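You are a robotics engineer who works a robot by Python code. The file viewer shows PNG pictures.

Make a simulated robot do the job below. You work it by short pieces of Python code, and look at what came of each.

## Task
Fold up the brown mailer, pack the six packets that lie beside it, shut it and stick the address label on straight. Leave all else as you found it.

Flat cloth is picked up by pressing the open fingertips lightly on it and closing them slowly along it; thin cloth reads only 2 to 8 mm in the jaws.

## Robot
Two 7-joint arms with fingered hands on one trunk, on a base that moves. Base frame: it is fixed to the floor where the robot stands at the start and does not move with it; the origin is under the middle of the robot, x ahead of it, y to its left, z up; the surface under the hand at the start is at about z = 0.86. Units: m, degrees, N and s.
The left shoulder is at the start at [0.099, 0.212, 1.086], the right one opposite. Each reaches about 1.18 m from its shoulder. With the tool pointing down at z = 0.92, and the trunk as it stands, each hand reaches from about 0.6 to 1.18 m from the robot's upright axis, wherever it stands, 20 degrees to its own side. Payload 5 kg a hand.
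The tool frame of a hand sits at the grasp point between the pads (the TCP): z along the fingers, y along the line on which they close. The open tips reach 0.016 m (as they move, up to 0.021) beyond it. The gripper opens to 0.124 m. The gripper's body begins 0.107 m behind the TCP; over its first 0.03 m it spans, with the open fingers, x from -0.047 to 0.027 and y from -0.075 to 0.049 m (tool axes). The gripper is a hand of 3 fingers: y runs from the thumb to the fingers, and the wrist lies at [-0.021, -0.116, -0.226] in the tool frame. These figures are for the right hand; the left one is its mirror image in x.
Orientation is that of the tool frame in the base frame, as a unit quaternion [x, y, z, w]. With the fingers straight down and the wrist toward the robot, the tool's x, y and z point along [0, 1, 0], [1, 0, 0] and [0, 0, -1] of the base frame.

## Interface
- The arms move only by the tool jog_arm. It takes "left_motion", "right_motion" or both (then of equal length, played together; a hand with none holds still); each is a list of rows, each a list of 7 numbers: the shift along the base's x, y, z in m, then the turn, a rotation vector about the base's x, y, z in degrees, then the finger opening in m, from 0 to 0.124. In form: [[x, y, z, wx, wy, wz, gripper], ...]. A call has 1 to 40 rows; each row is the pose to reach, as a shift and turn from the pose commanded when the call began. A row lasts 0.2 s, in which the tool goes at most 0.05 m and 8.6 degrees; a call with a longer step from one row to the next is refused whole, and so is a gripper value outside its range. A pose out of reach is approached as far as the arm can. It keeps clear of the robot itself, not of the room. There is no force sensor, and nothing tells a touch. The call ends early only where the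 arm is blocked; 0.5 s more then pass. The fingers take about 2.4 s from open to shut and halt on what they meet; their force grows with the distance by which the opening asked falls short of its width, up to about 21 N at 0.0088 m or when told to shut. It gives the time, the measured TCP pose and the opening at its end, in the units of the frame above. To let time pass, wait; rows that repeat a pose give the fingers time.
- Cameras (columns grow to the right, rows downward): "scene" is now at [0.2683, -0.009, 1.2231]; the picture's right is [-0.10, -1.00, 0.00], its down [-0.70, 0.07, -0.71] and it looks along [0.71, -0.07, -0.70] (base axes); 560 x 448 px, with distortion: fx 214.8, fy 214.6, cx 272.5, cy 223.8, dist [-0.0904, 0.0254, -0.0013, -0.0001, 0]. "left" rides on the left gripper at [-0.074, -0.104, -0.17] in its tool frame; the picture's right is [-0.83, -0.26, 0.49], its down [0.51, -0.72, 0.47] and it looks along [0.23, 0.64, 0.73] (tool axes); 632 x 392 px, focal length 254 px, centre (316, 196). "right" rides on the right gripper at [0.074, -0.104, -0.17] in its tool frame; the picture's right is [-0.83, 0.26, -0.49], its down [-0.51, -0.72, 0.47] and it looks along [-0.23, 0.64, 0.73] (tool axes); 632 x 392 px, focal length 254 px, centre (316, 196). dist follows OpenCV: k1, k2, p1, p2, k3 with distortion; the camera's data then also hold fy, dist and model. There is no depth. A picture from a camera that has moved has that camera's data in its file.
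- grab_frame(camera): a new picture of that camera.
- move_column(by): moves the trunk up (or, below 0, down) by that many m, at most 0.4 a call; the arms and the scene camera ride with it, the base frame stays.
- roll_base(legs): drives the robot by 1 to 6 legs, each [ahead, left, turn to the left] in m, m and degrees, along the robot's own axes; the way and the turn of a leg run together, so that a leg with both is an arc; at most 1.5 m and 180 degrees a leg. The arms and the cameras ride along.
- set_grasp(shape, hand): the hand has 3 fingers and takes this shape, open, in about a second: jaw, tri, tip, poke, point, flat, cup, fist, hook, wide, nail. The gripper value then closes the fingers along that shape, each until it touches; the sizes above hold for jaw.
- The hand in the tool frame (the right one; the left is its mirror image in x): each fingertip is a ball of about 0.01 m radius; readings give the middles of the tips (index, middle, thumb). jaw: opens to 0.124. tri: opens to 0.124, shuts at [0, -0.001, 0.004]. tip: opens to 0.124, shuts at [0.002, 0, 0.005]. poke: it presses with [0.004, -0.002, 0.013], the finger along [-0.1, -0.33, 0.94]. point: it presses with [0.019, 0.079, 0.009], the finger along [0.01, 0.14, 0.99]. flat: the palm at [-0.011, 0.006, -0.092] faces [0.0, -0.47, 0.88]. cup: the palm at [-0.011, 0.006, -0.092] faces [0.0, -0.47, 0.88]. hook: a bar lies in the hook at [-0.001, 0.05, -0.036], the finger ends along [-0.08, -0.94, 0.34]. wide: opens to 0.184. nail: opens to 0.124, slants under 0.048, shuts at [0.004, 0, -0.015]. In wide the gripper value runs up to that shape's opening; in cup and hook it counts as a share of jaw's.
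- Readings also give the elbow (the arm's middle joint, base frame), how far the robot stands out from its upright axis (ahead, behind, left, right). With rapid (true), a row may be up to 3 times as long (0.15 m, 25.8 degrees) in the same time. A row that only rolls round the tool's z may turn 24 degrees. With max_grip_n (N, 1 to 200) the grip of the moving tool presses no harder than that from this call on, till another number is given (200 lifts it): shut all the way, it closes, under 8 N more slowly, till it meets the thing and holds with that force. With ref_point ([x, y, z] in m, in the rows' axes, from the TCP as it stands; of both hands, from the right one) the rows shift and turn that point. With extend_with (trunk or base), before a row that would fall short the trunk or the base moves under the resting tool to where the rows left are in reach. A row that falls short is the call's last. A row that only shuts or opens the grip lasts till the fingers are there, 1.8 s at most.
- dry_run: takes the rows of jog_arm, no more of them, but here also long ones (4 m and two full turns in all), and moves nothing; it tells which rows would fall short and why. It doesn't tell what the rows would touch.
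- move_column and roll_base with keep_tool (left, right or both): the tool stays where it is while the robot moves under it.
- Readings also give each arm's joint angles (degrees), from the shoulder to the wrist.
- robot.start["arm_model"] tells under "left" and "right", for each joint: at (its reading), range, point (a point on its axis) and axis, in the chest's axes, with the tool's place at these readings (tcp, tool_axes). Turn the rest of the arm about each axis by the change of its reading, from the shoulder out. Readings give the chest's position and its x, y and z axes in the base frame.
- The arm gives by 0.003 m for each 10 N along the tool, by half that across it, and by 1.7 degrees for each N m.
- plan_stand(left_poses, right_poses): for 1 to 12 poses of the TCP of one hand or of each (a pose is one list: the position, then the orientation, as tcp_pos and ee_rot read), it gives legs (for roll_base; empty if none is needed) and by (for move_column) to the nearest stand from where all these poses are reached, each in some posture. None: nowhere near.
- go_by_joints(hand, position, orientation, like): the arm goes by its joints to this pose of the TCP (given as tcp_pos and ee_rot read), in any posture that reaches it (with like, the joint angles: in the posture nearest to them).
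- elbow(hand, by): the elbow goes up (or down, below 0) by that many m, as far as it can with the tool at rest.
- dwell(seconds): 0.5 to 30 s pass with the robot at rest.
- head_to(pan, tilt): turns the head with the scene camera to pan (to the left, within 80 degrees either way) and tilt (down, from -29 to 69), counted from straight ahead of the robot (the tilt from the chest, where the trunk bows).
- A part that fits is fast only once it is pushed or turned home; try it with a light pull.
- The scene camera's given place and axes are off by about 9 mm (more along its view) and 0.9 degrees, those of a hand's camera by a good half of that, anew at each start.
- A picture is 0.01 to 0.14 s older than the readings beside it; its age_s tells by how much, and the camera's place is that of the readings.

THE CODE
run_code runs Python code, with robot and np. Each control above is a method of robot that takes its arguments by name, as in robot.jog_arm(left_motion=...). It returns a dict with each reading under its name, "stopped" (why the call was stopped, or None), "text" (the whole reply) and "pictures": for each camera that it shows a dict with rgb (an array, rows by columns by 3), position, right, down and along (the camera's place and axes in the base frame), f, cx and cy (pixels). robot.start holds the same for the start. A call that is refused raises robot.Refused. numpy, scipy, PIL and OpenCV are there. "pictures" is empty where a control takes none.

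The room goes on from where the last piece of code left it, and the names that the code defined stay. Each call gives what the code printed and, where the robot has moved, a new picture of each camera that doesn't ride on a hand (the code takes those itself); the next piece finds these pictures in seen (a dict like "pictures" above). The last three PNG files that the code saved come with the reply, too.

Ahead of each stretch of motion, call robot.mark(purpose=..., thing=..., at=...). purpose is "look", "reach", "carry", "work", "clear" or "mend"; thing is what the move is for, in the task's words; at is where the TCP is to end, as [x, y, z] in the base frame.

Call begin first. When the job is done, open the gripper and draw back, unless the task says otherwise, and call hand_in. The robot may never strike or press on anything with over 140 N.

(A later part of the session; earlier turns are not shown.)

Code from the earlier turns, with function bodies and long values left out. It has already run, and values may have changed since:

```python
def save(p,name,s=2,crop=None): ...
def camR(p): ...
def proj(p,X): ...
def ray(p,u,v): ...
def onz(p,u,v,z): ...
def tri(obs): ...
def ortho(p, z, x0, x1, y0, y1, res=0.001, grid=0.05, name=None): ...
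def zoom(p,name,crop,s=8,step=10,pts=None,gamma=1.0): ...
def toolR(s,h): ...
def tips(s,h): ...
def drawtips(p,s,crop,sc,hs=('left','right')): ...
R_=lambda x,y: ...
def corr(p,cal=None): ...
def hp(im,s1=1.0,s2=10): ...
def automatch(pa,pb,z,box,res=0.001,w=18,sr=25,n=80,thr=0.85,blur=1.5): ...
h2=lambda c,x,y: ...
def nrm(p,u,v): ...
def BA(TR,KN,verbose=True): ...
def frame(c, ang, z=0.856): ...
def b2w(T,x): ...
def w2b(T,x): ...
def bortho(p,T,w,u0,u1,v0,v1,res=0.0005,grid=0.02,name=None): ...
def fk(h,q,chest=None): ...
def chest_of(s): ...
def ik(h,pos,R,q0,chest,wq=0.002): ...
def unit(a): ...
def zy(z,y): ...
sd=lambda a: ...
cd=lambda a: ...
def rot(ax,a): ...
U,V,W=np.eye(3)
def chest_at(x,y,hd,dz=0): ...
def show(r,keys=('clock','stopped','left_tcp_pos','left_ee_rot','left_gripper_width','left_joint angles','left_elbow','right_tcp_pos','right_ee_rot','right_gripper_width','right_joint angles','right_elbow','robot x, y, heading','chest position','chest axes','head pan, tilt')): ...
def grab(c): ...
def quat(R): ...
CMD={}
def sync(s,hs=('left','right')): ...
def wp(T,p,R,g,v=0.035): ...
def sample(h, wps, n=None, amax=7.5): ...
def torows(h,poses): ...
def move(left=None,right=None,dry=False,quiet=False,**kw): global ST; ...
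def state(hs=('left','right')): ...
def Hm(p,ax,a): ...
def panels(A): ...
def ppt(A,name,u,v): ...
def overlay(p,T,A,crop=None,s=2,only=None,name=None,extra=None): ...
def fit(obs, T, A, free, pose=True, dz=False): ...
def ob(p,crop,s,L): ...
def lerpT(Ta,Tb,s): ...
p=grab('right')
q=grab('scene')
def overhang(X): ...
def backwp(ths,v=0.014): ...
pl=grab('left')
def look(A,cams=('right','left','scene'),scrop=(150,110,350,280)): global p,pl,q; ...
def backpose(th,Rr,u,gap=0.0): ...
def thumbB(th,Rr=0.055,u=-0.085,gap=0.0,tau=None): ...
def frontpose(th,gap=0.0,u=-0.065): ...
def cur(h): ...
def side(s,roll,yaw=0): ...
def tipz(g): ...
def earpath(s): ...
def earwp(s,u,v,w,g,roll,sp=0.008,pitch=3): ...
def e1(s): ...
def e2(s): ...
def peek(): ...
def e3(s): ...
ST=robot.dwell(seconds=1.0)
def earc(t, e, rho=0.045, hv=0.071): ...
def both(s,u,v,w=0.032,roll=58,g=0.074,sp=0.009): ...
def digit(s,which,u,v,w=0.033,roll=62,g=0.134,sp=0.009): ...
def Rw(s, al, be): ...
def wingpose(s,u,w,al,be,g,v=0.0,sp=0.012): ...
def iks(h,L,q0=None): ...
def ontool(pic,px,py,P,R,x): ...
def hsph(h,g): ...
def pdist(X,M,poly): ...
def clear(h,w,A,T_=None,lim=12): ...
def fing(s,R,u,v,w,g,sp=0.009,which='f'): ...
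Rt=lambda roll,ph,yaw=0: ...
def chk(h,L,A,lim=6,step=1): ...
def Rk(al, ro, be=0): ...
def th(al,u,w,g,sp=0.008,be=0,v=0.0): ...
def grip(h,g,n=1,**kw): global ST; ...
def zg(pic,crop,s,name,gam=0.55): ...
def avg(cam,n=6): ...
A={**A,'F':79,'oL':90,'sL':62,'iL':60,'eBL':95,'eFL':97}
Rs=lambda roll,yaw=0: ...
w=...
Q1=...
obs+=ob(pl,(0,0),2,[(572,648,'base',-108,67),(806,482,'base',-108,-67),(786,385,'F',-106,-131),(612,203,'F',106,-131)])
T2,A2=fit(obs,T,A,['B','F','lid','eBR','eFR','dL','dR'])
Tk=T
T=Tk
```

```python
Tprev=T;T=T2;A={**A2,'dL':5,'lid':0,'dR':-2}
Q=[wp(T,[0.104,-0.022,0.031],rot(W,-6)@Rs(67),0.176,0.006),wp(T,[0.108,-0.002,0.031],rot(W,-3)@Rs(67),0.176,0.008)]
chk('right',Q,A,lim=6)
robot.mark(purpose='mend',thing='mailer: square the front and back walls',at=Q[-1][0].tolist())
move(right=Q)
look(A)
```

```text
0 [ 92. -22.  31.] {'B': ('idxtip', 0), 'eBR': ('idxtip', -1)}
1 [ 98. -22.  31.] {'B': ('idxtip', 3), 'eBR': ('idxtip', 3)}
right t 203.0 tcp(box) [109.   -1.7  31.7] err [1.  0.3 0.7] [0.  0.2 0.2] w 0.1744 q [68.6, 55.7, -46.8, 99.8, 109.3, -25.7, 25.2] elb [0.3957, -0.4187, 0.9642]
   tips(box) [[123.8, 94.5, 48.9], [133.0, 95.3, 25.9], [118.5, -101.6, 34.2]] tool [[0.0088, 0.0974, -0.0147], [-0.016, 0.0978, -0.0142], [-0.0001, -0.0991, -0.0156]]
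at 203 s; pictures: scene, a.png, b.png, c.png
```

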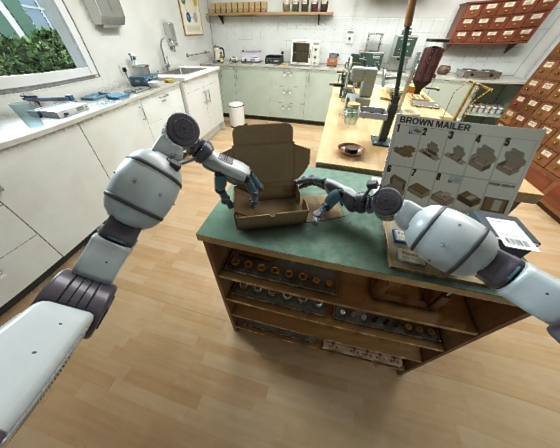

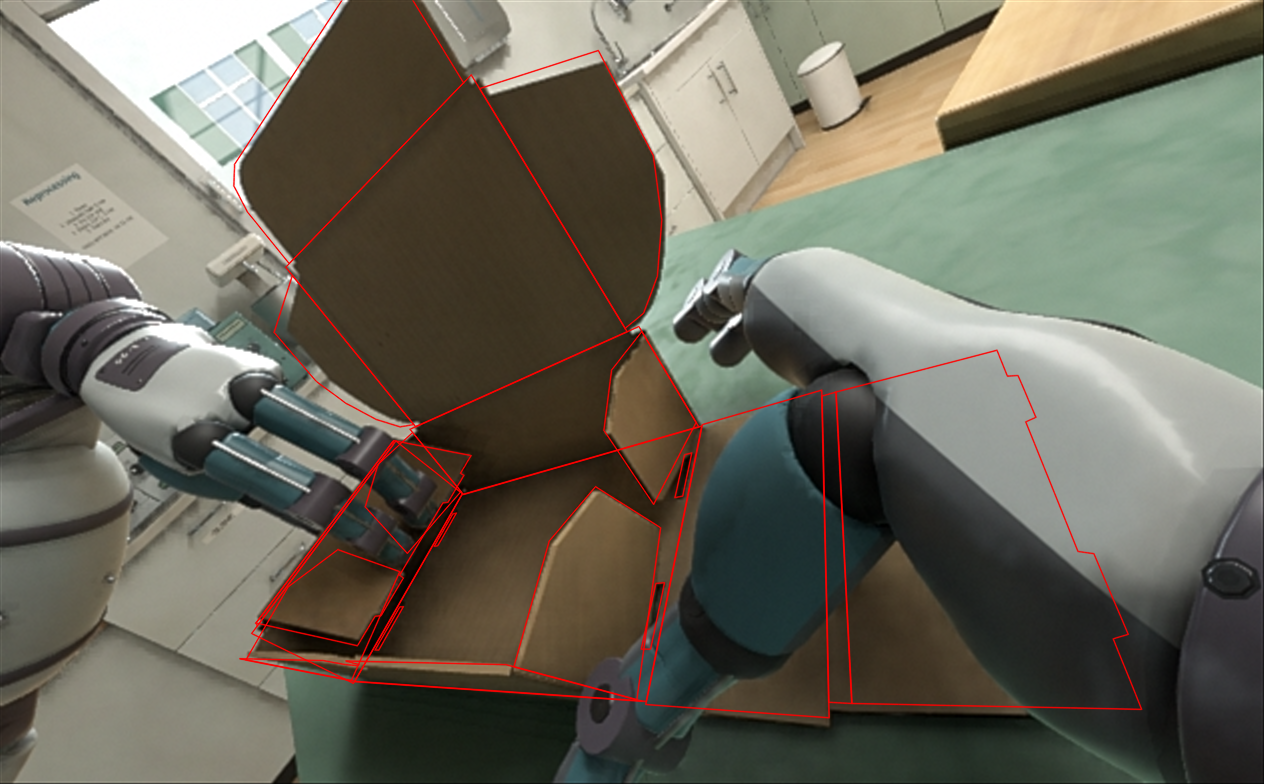

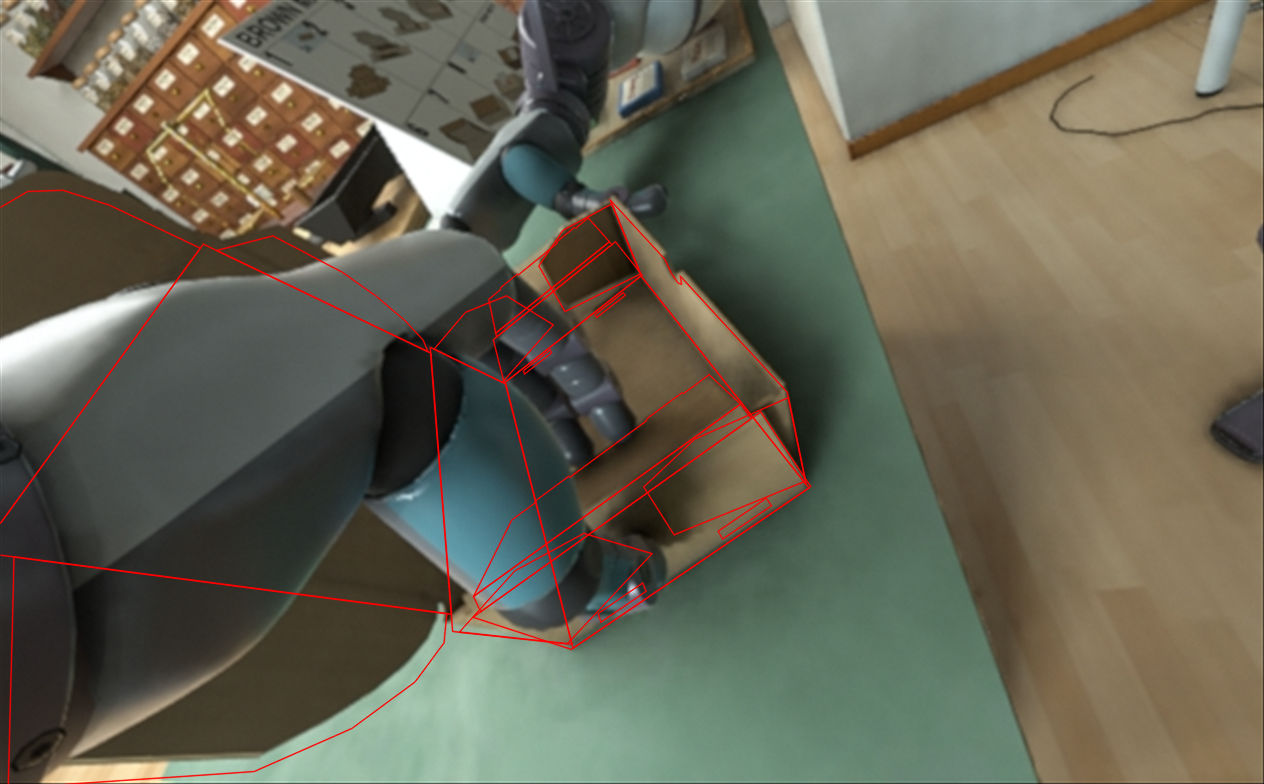

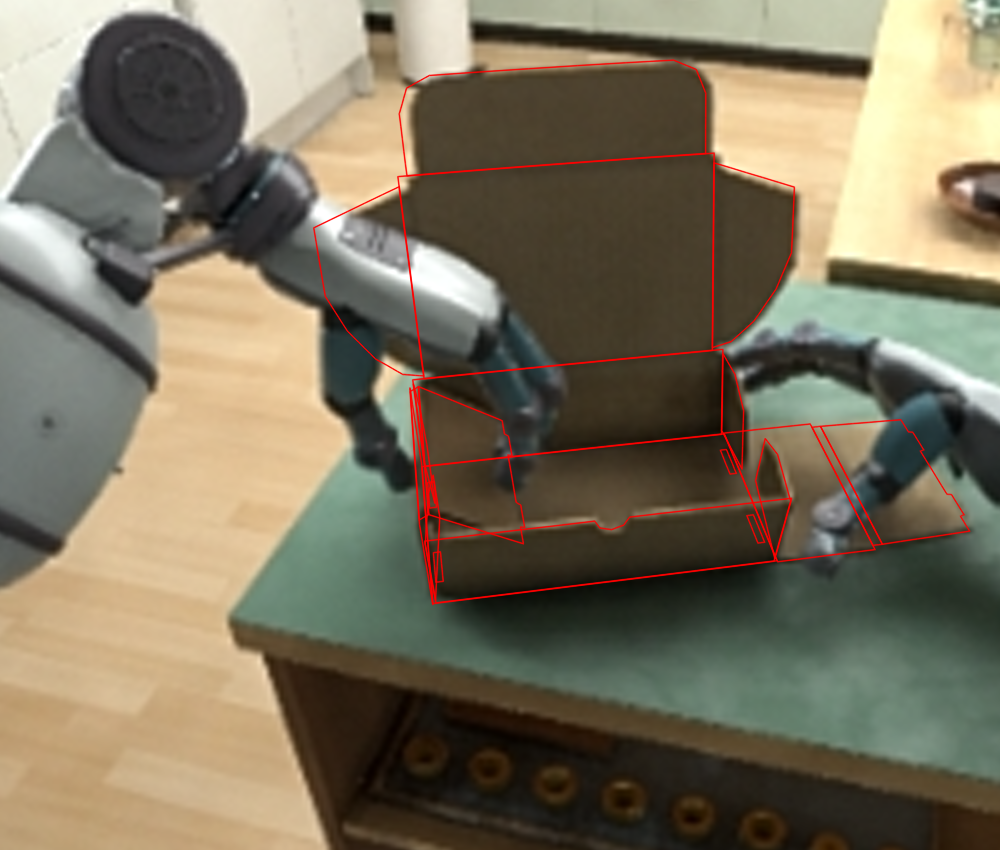

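```python
Q=[wp(T,[0.091,0.002,0.031],rot(W,-1)@Rs(67),0.176,0.008)]
chk('right',Q,A,lim=6)
robot.mark(purpose='mend',thing='mailer: square the front and back walls',at=Q[-1][0].tolist())
move(right=Q,quiet=True)
grip('right',0.138,max_grip_n=6)
look({**A,'B':88,'F':88})
```

```text
2 [91.  2. 31.] {'F': ('th2', 3), 'eFR': ('th2', 3)}
right t 205.7 tcp(box) [91.6  2.9 31.6] err [0.6 0.9 0.6] [-0.2  0.2 -0.2] w 0.1502 q [69.7, 53.7, -47.2, 98.8, 109.0, -27.4, 25.0] elb [0.4043, -0.4062, 0.9535]
   tips(box) [[92.9, 82.5, 42.0], [102.1, 86.7, 20.5], [95.1, -84.9, 30.9]] tool [[0.0074, 0.0799, -0.0027], [-0.0161, 0.0836, -0.0027], [-0.0001, -0.0877, -0.0057]]
at 207 s; pictures: scene, a.png, b.png, c.png
```

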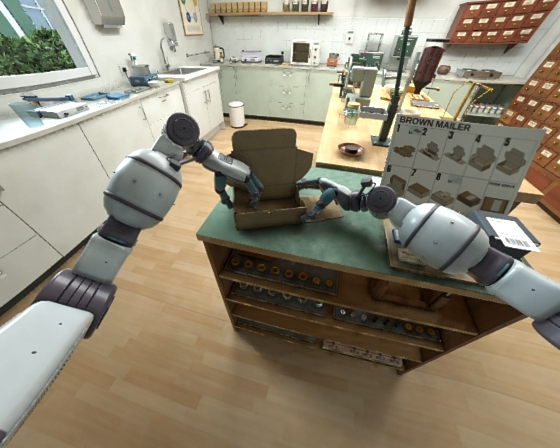

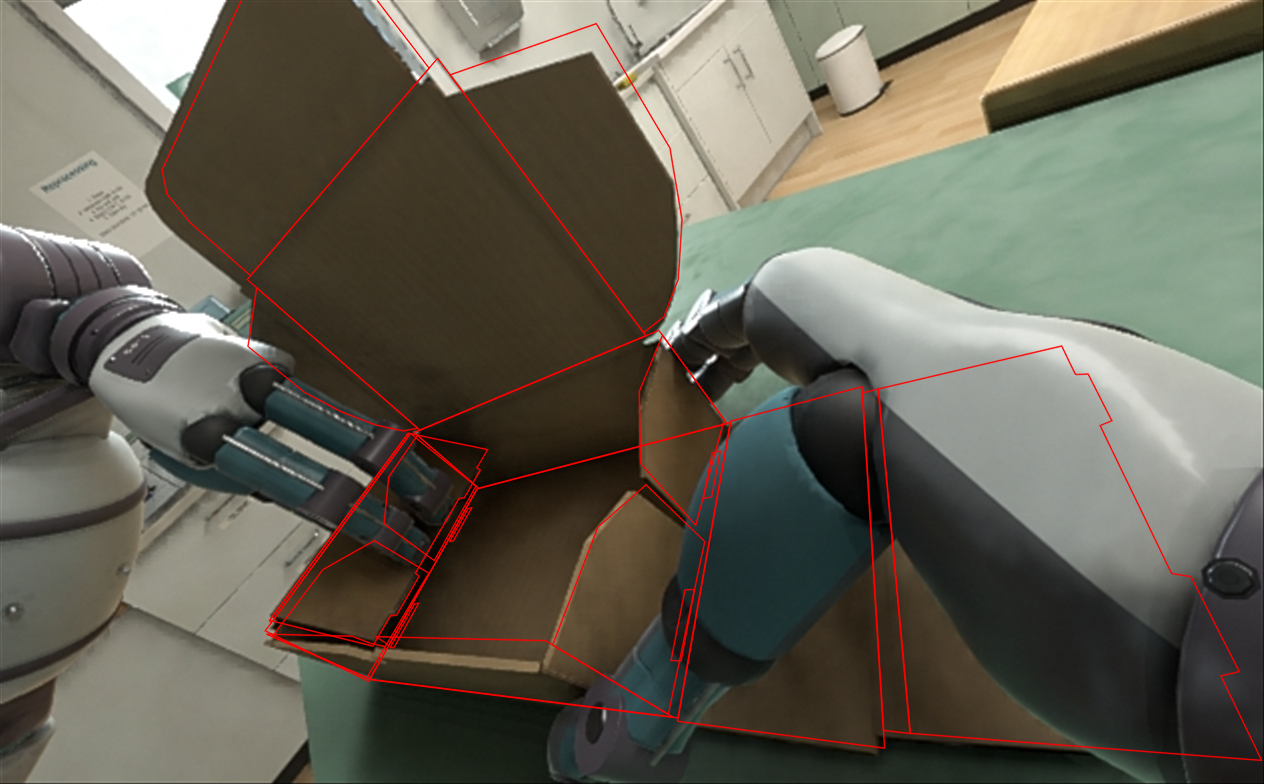

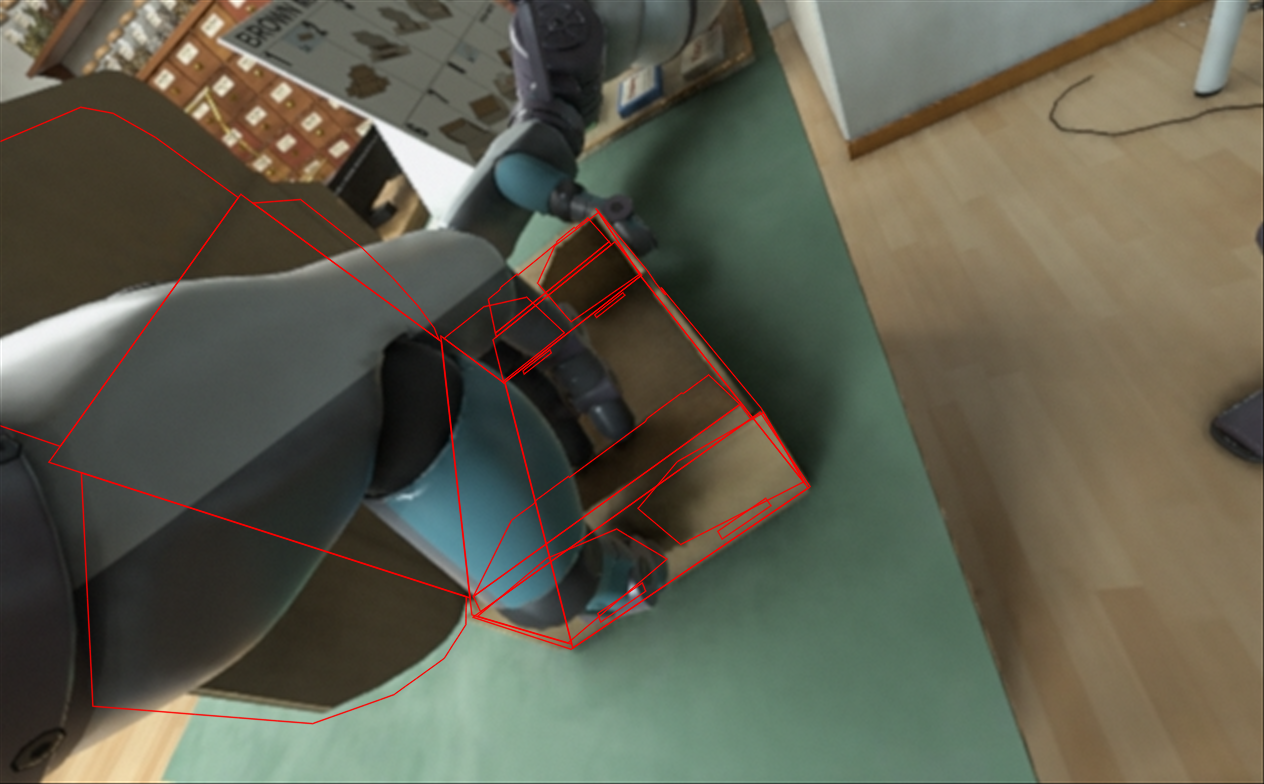

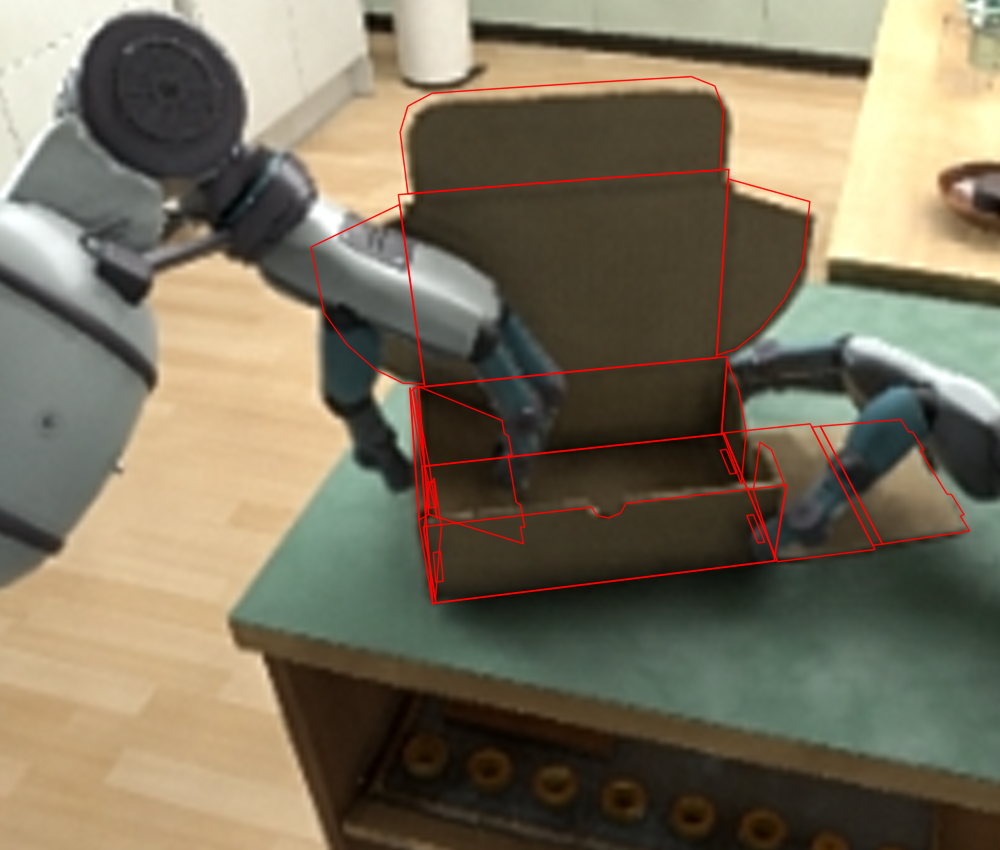

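```python
obs=ob(p,(0,0),2,[(268,642,'F',-106,-131),(545,667,'F',106,-131),(658,336,'B',106,131),(592,53,'dR',153,237),(675,186,'dR',153,194),(448,96,'dR',98.5,256),(877,748,'oR',173,-68),(371,677,'base',-108,-67)])
obs+=ob(q,(150,110),5,[(435,598,'base',-108,-67),(780,483,'F',106,-131),(425,520,'F',-106,-131),(813,215,'dR',153,237),(727,359,'B',106,131)])
obs+=ob(pl,(0,0),2,[(572,648,'base',-108,67),(806,484,'base',-108,-67),(598,213,'F',106,-131)])
T,A=fit(obs,T,{**A,'B':90,'F':90},['B','F','lid','dR'])
P5=[th(88,0.1205,0.040,0.05,sp=0.004),th(90,0.1205,0.035,0.028,sp=0.004)]
robot.mark(purpose='work',thing='mailer: press the left inner wall against the ears',at=P5[-1][0].tolist())
move(left=P5,max_grip_n=14)
look({**A,'sL':74,'iL':72})
```

```text
pose [700.  248.3  22.5 859.5] {'B': 94.3, 'F': 84.3, 'lid': -8.0, 'dR': 2.3} res [-3.0, -0.6, -2.0, -5.7, -0.8, 1.5, -1.2, -12.8, -4.8, -14.6, -0.5, -9.7, 4.3, -0.3, -0.4, 0.3, -0.4, 0.8, 1.7, 1.2, -0.2, 2.1, 0.3, -1.6, 0.7, 0.6, -0.7, -0.5, -0.1, 1.9, 1.2, -4.2]
left t 208.3 tcp(box) [-96.3   0.4  40.6] err [0.  0.4 1.6] [ 0.   0.  -0.1] w 0.0364 q [81.9, 23.3, -34.3, 91.0, 75.0, -93.4, -39.8] elb [0.2606, 0.5592, 0.9183]
   tips(box) [[-71.6, -7.3, 36.7], [-70.2, 16.8, 37.6], [-118.4, -0.1, 38.5]] tool [[-0.0077, 0.0247, 0.0039], [0.0164, 0.0261, 0.003], [-0.0006, -0.0221, 0.0021]]
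at 209 s; pictures: scene, a.png, b.png, c.png
```

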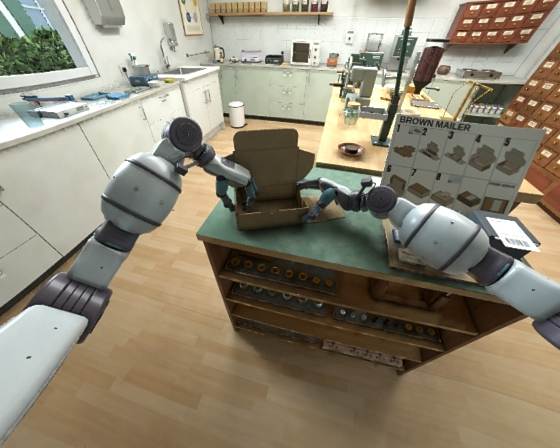

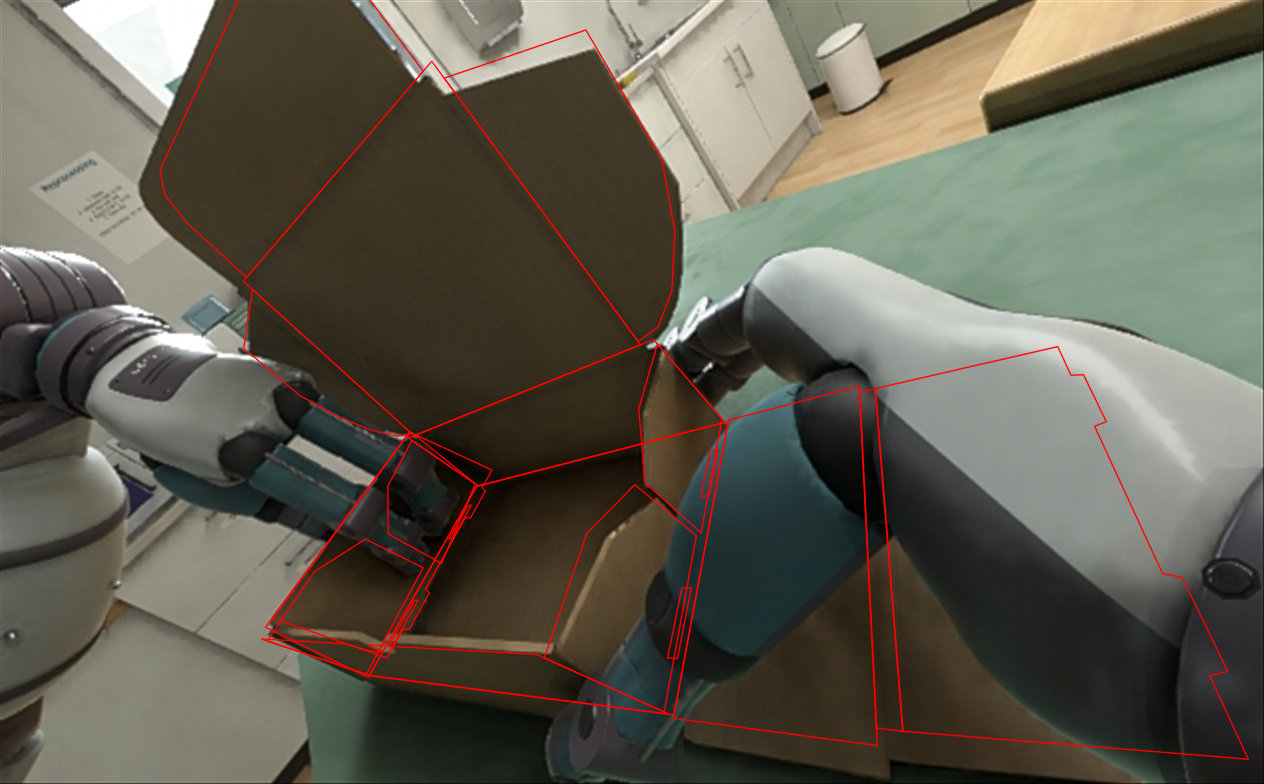

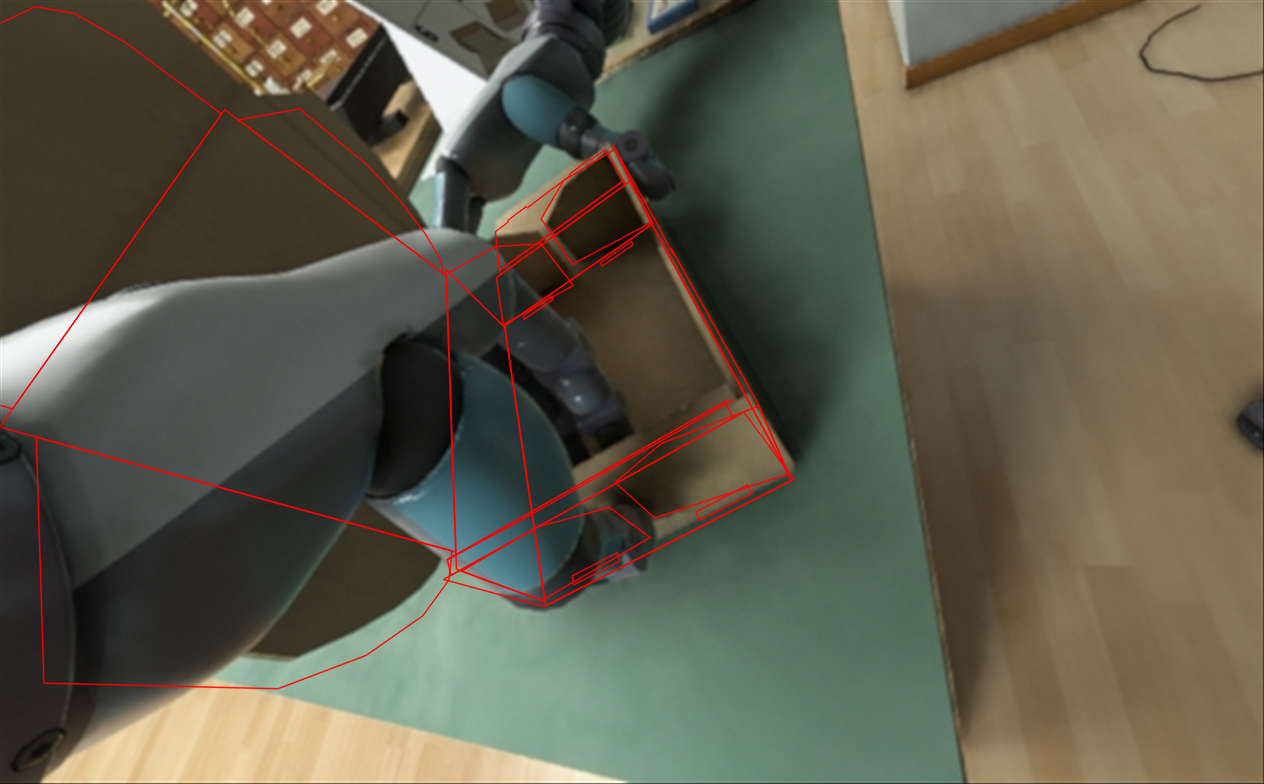

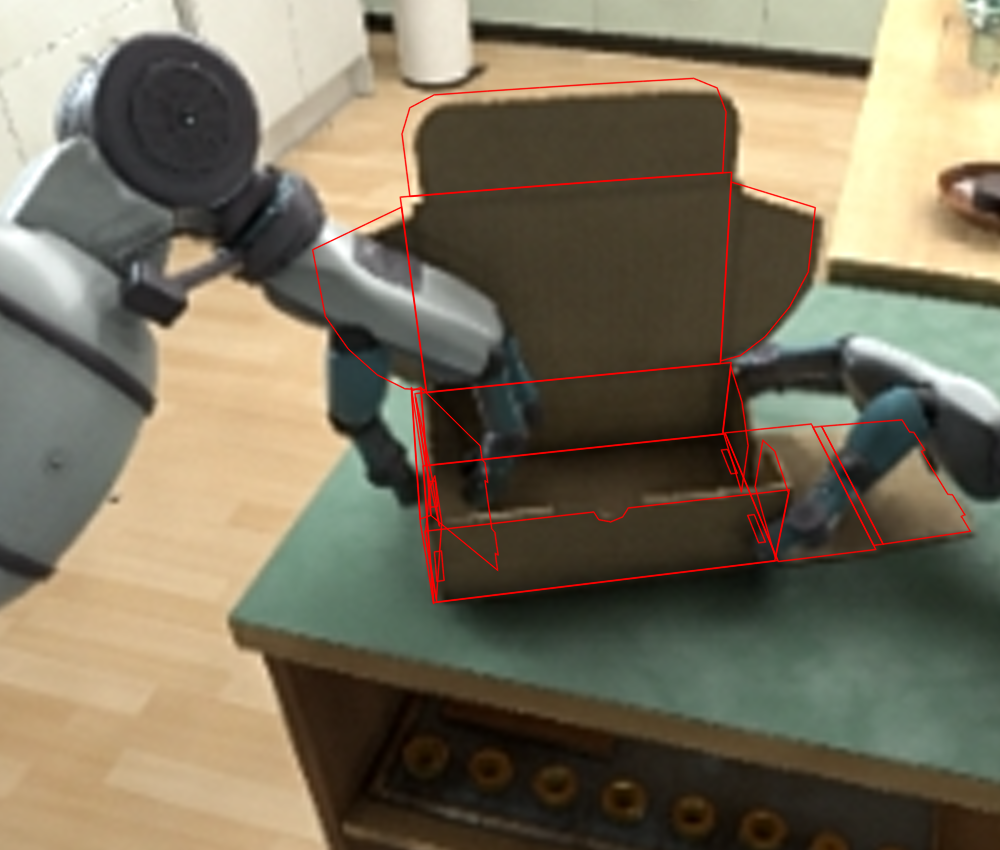

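```python
peek()
P6=[wp(T,[-0.1025,0.0,0.036],Rk(90,90),0.0,0.003)]
robot.mark(purpose='work',thing='mailer: press the left inner wall against the ears',at=P6[-1][0].tolist())
move(left=P6,max_grip_n=16)
look({**A,'sL':90,'iL':88})
```

```text
left [[-74.0, -9.0, 36.0], [-73.0, 15.0, 37.0], [-114.0, -0.0, 38.0]]
right [[89.0, 78.0, 42.0], [97.0, 78.0, 19.0], [94.0, -82.0, 31.0]]
left t 210.1 tcp(box) [-102.5   -1.3   36.9] err [-0.  -1.3  0.9] [ 0.1 -0.  -0.1] w 0.0209 q [81.6, 23.8, -34.0, 91.2, 75.2, -93.3, -40.3] elb [0.2553, 0.5617, 0.9177]
   tips(box) [[-85.9, -8.9, 34.1], [-84.5, 14.6, 33.7], [-113.4, -0.9, 35.8]] tool [[-0.0076, 0.0167, 0.0028], [0.0159, 0.018, 0.0032], [0.0004, -0.0109, 0.0011]]
at 211 s; pictures: scene, a.png, b.png, c.png
```

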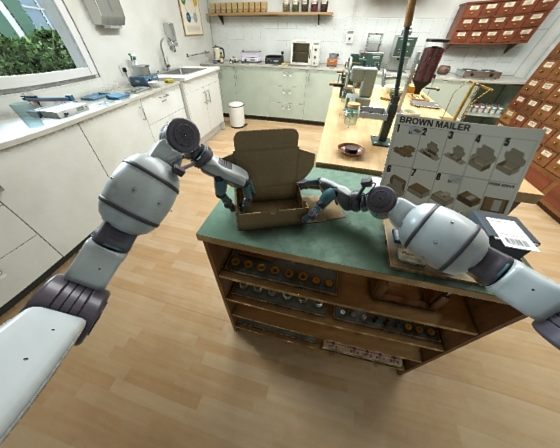

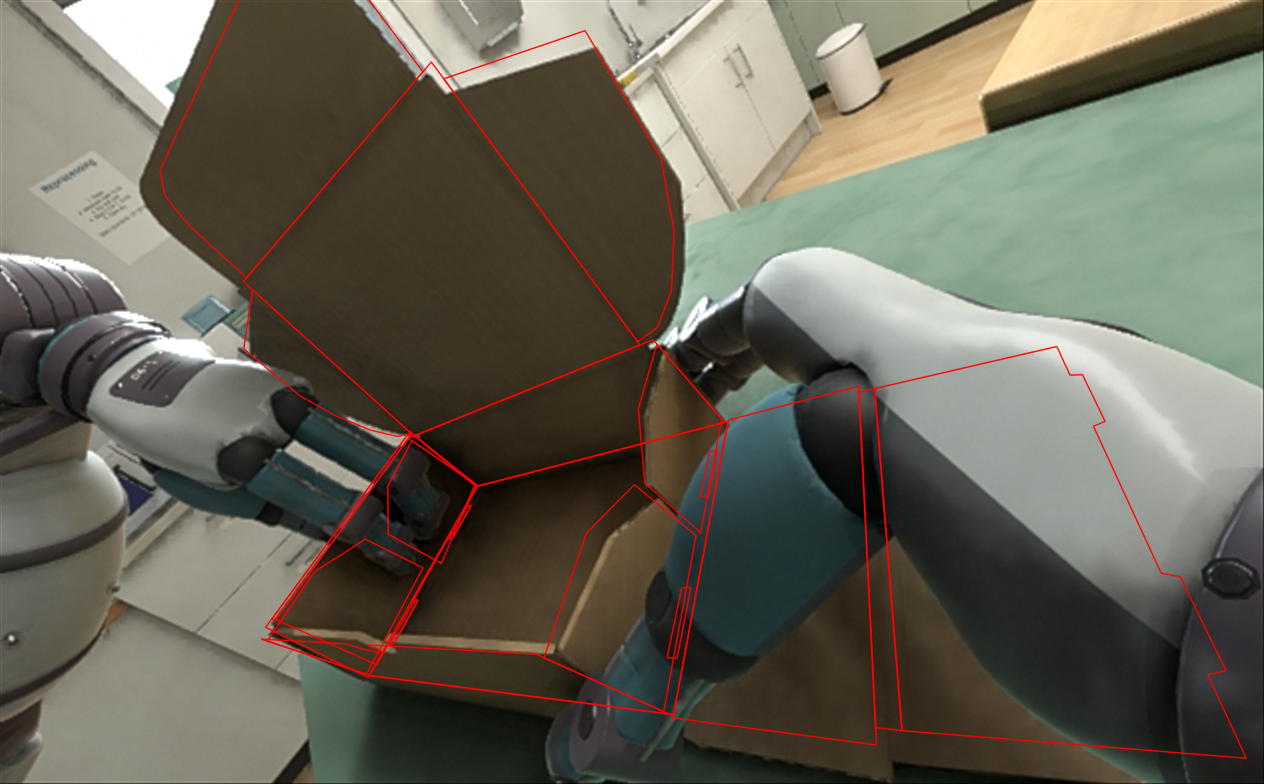

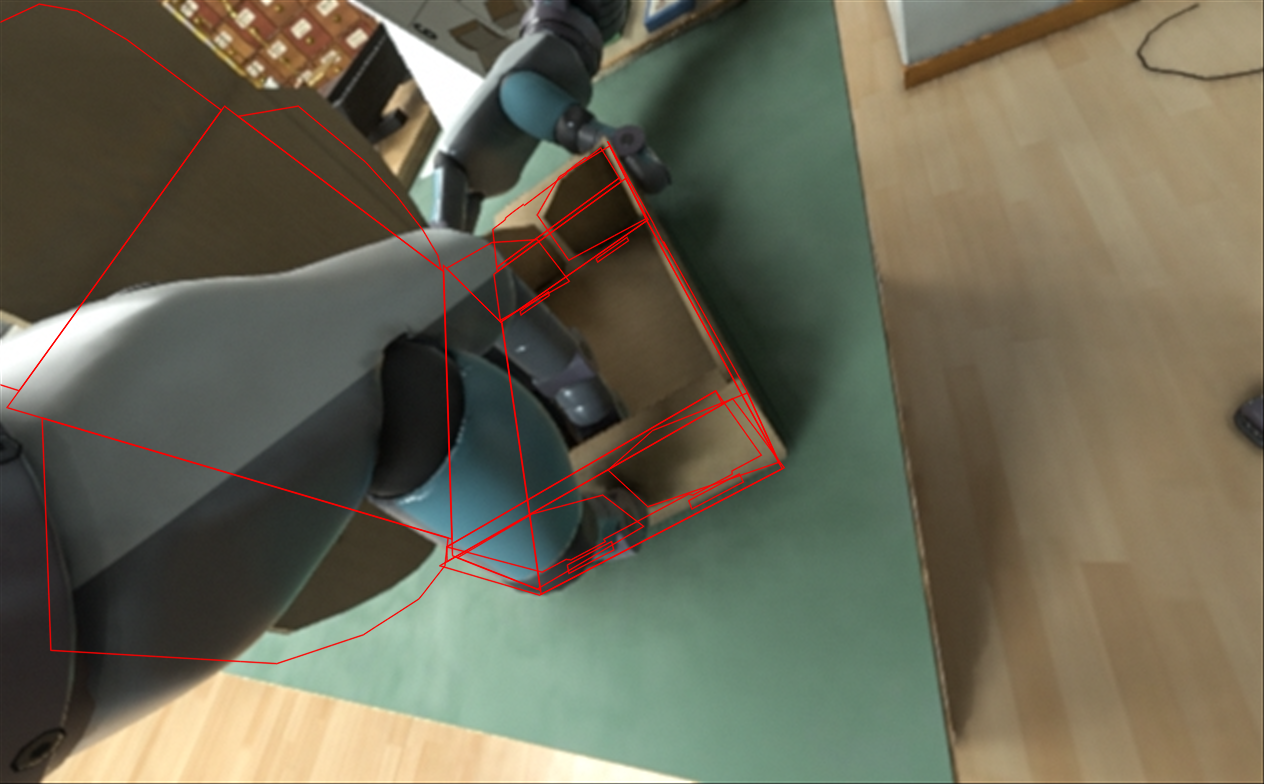

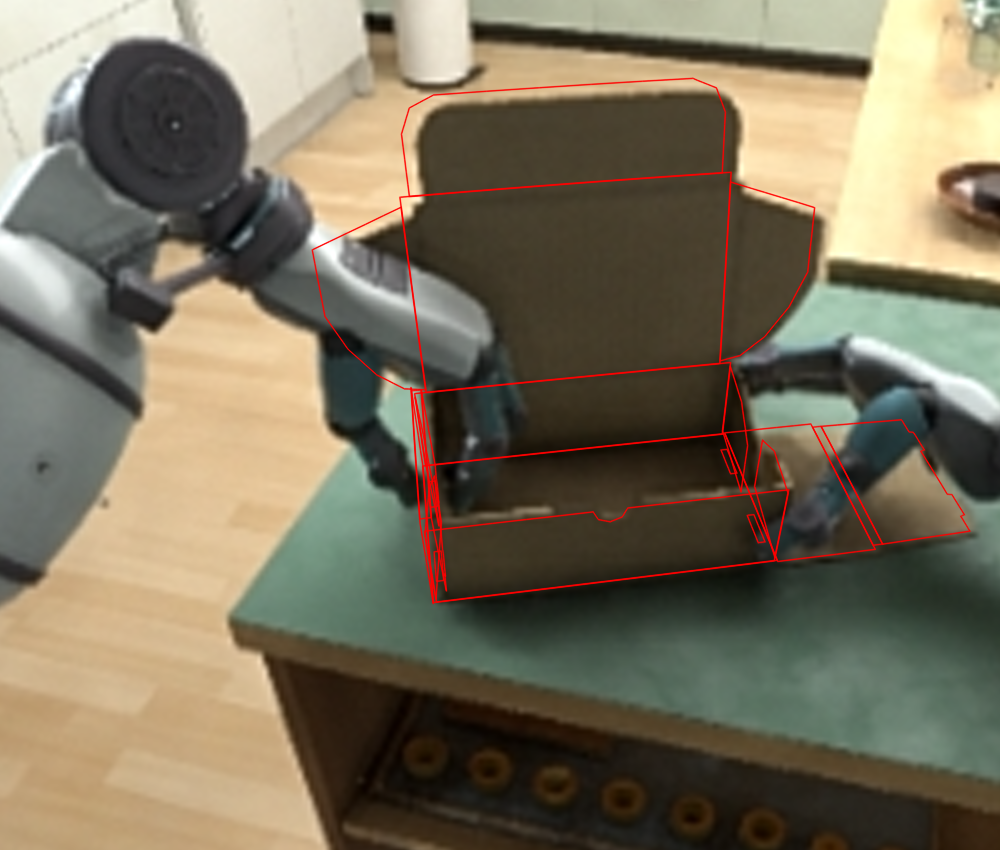

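```python
peek()
pa=avg('right');zg(pa,(125,200,275,350),7,'a.png',0.5)
pb=avg('left');zg(pb,(270,160,410,290),7,'b.png')
r=robot.dry_run(left_motion=[[0,0,0,0,0,0,0]]);print({k:r[k] for k in r if k not in('pictures','text')})
```

```text
left [[-87.0, -9.0, 33.0], [-86.0, 15.0, 33.0], [-114.0, -1.0, 35.0]]
right [[89.0, 78.0, 42.0], [97.0, 78.0, 19.0], [94.0, -82.0, 31.0]]
{'stopped': None, 'every row is in reach': '', 'left fingertips at the last pose, as now bent (base frame)': [[0.659, 0.325, 0.892], [0.681, 0.334, 0.892], [0.656, 0.353, 0.894]]}
at 211 s; pictures: scene, a.png, b.png
```

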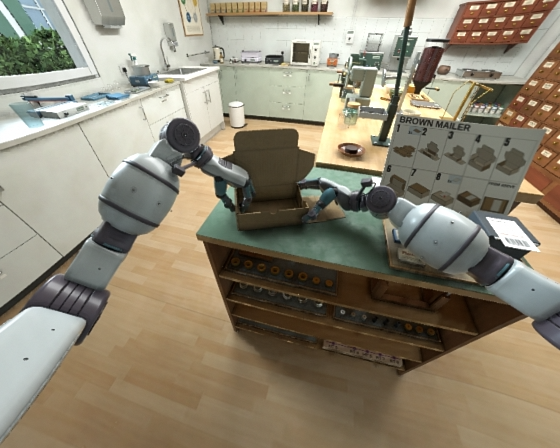

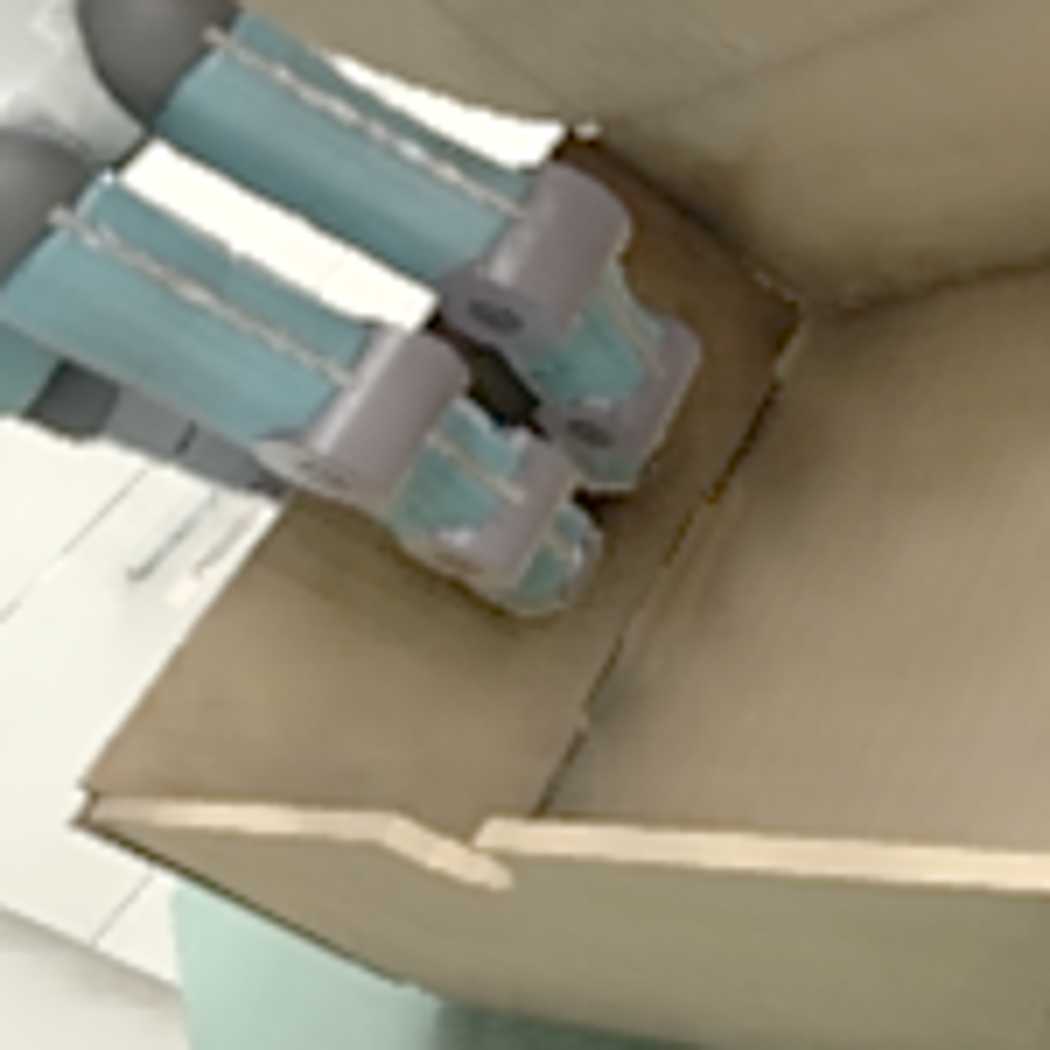

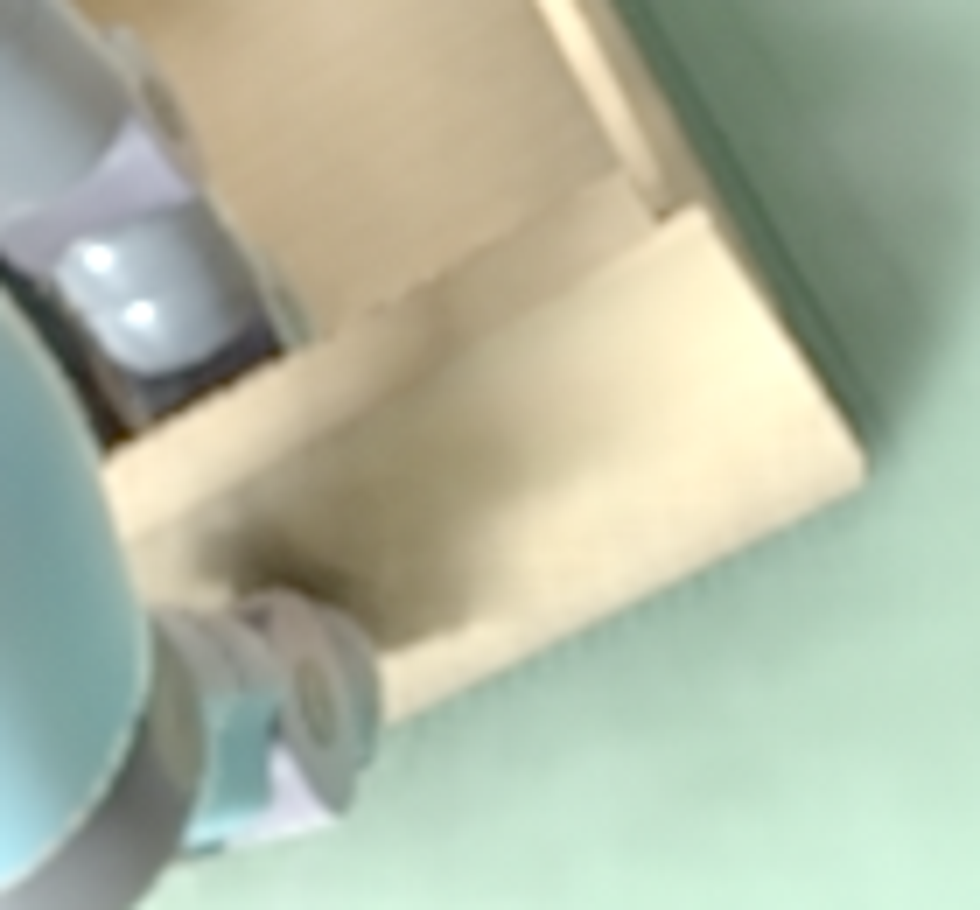

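```python
P7=[wp(T,[-0.1025,0.0,0.032],Rk(90,90),0.0,0.002)]
robot.mark(purpose='work',thing='mailer: press the left wall tabs home',at=P7[-1][0].tolist())
r=move(left=P7,max_grip_n=200)
print(r['text'])
pa=avg('right');zg(pa,(125,200,275,350),7,'a.png',0.5)
```

```text
left t 211.3 tcp(box) [-102.7   -1.4   36.4] err [-0.2 -1.4  4.4] [ 0.2 -0.3  0. ] w 0.0149 q [81.5, 23.8, -34.0, 91.2, 75.1, -93.1, -40.4] elb [0.2554, 0.5633, 0.9181]
   tips(box) [[-87.8, -9.2, 33.8], [-87.4, 13.9, 34.4], [-113.2, -1.6, 34.9]] tool [[-0.0079, 0.0149, 0.0026], [0.0152, 0.0153, 0.0021], [-0.0002, -0.0105, 0.0015]]
clock: 211.3
left_tcp_pos: [0.6595, 0.3427, 0.8959]
left_ee_rot: [0.981, 0.195, 0.002, 0.002]
left_gripper_width: 0.0149
left_shape: wide
left_fingertips: [[-0.0079, 0.0149, 0.0026], [0.0152, 0.0153, 0.0021], [-0.0002, -0.0105, 0.0015]]
left_joint angles: [81.5, 23.8, -34.0, 91.2, 75.1, -93.1, -40.4]
left_elbow: [0.2554, 0.5633, 0.9181]
right_tcp_pos: [0.737, 0.1633, 0.8907]
right_ee_rot: [0.461, 0.693, 0.322, -0.451]
right_gripper_width: 0.138
right_shape: wide
right_fingertips: [[0.0086, 0.0773, 0.0015], [-0.0159, 0.0756, 0.0018], [0.0, -0.0842, -0.0037]]
right_joint angles: [69.6, 53.8, -47.2, 98.7, 109.2, -27.5, 25.0]
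right_elbow: [0.4043, -0.4062, 0.9535]
left joints allow a turn about the tool's z of: [140.0, -110.0]
trunk travel left (down, up): [-0.374, 0.189]
robot x, y, heading: [-0.0444, 0.0553, 18.1]
stands out: [0.882, 0.279, 0.48, 0.677]
chest position: [0.0133, 0.0777, 1.1909]
chest axes: [[0.8144, 0.2625, -0.5175], [-0.3068, 0.9518, 0.0], [0.4926, 0.1588, 0.8557]]
head pan, tilt: [-5.7, 44.4]
at 211 s; pictures: scene, a.png
```

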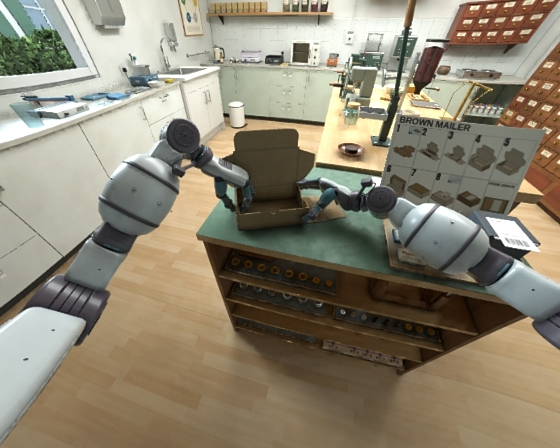

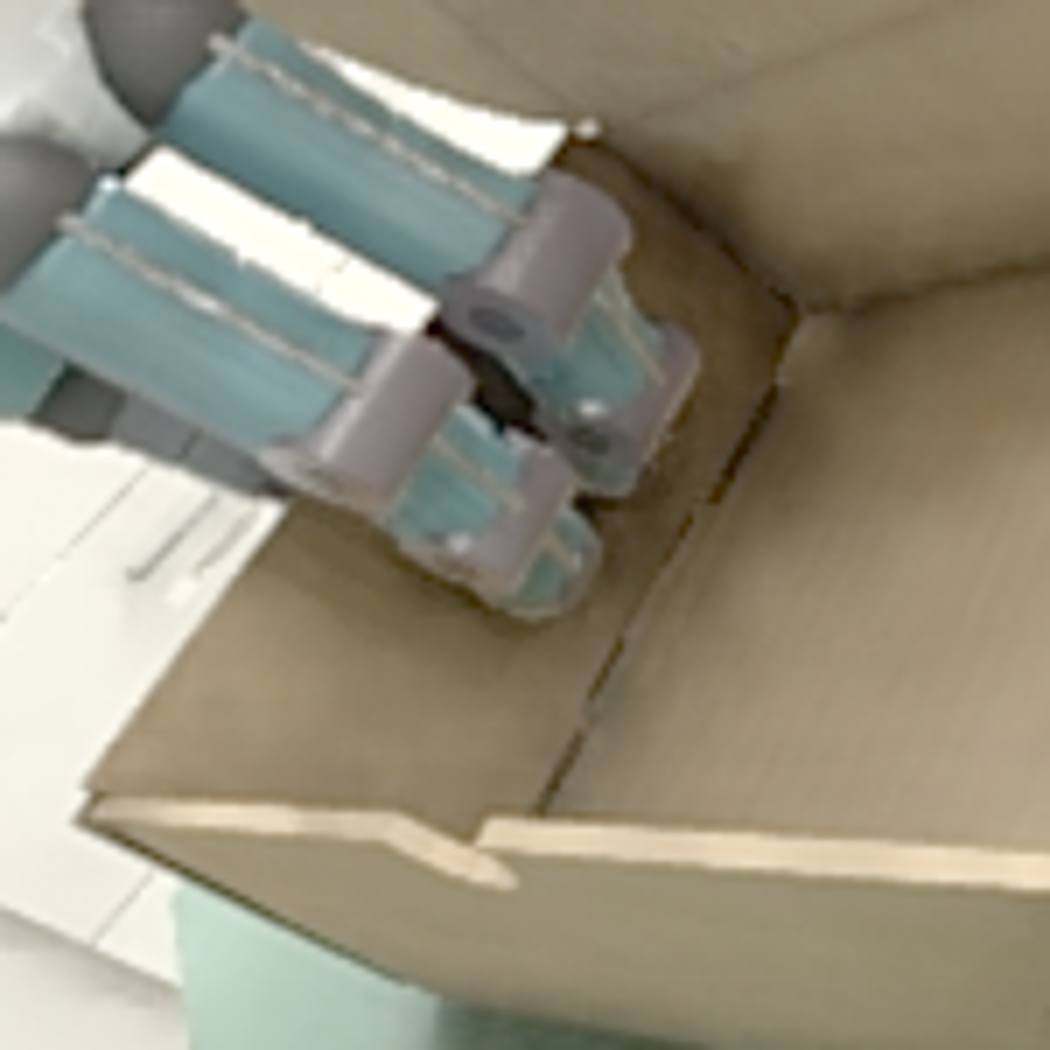

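```python
robot.mark(purpose='work',thing='mailer: check that the left tabs hold',at=b2w(T,[-0.1005,0,0.036]).tolist())
r=move(left=[wp(T,[-0.1005,0.0,0.036],Rk(90,90),0.030,0.004)])
peek()
pa=avg('right');zg(pa,(125,200,275,350),7,'a.png',0.5)
pb=avg('left');zg(pb,(270,160,410,290),7,'b.png')
```

```text
left t 212.3 tcp(box) [-100.5   -1.    36. ] err [ 0. -1.  0.] [-0.  -0.1 -0.1] w 0.0235 q [81.5, 23.7, -34.1, 91.2, 75.1, -93.2, -40.2] elb [0.2556, 0.5627, 0.9177]
   tips(box) [[-81.0, -9.6, 32.5], [-79.5, 14.7, 32.5], [-117.5, 0.7, 32.8]] tool [[-0.0086, 0.0195, 0.0035], [0.0157, 0.0209, 0.0035], [0.0017, -0.017, 0.0032]]
left [[-69.0, -8.0, 32.0], [-70.0, 15.0, 32.0], [-127.0, -0.0, 34.0]]
right [[89.0, 78.0, 42.0], [97.0, 78.0, 19.0], [94.0, -82.0, 31.0]]
at 213 s; pictures: scene, a.png, b.png
```

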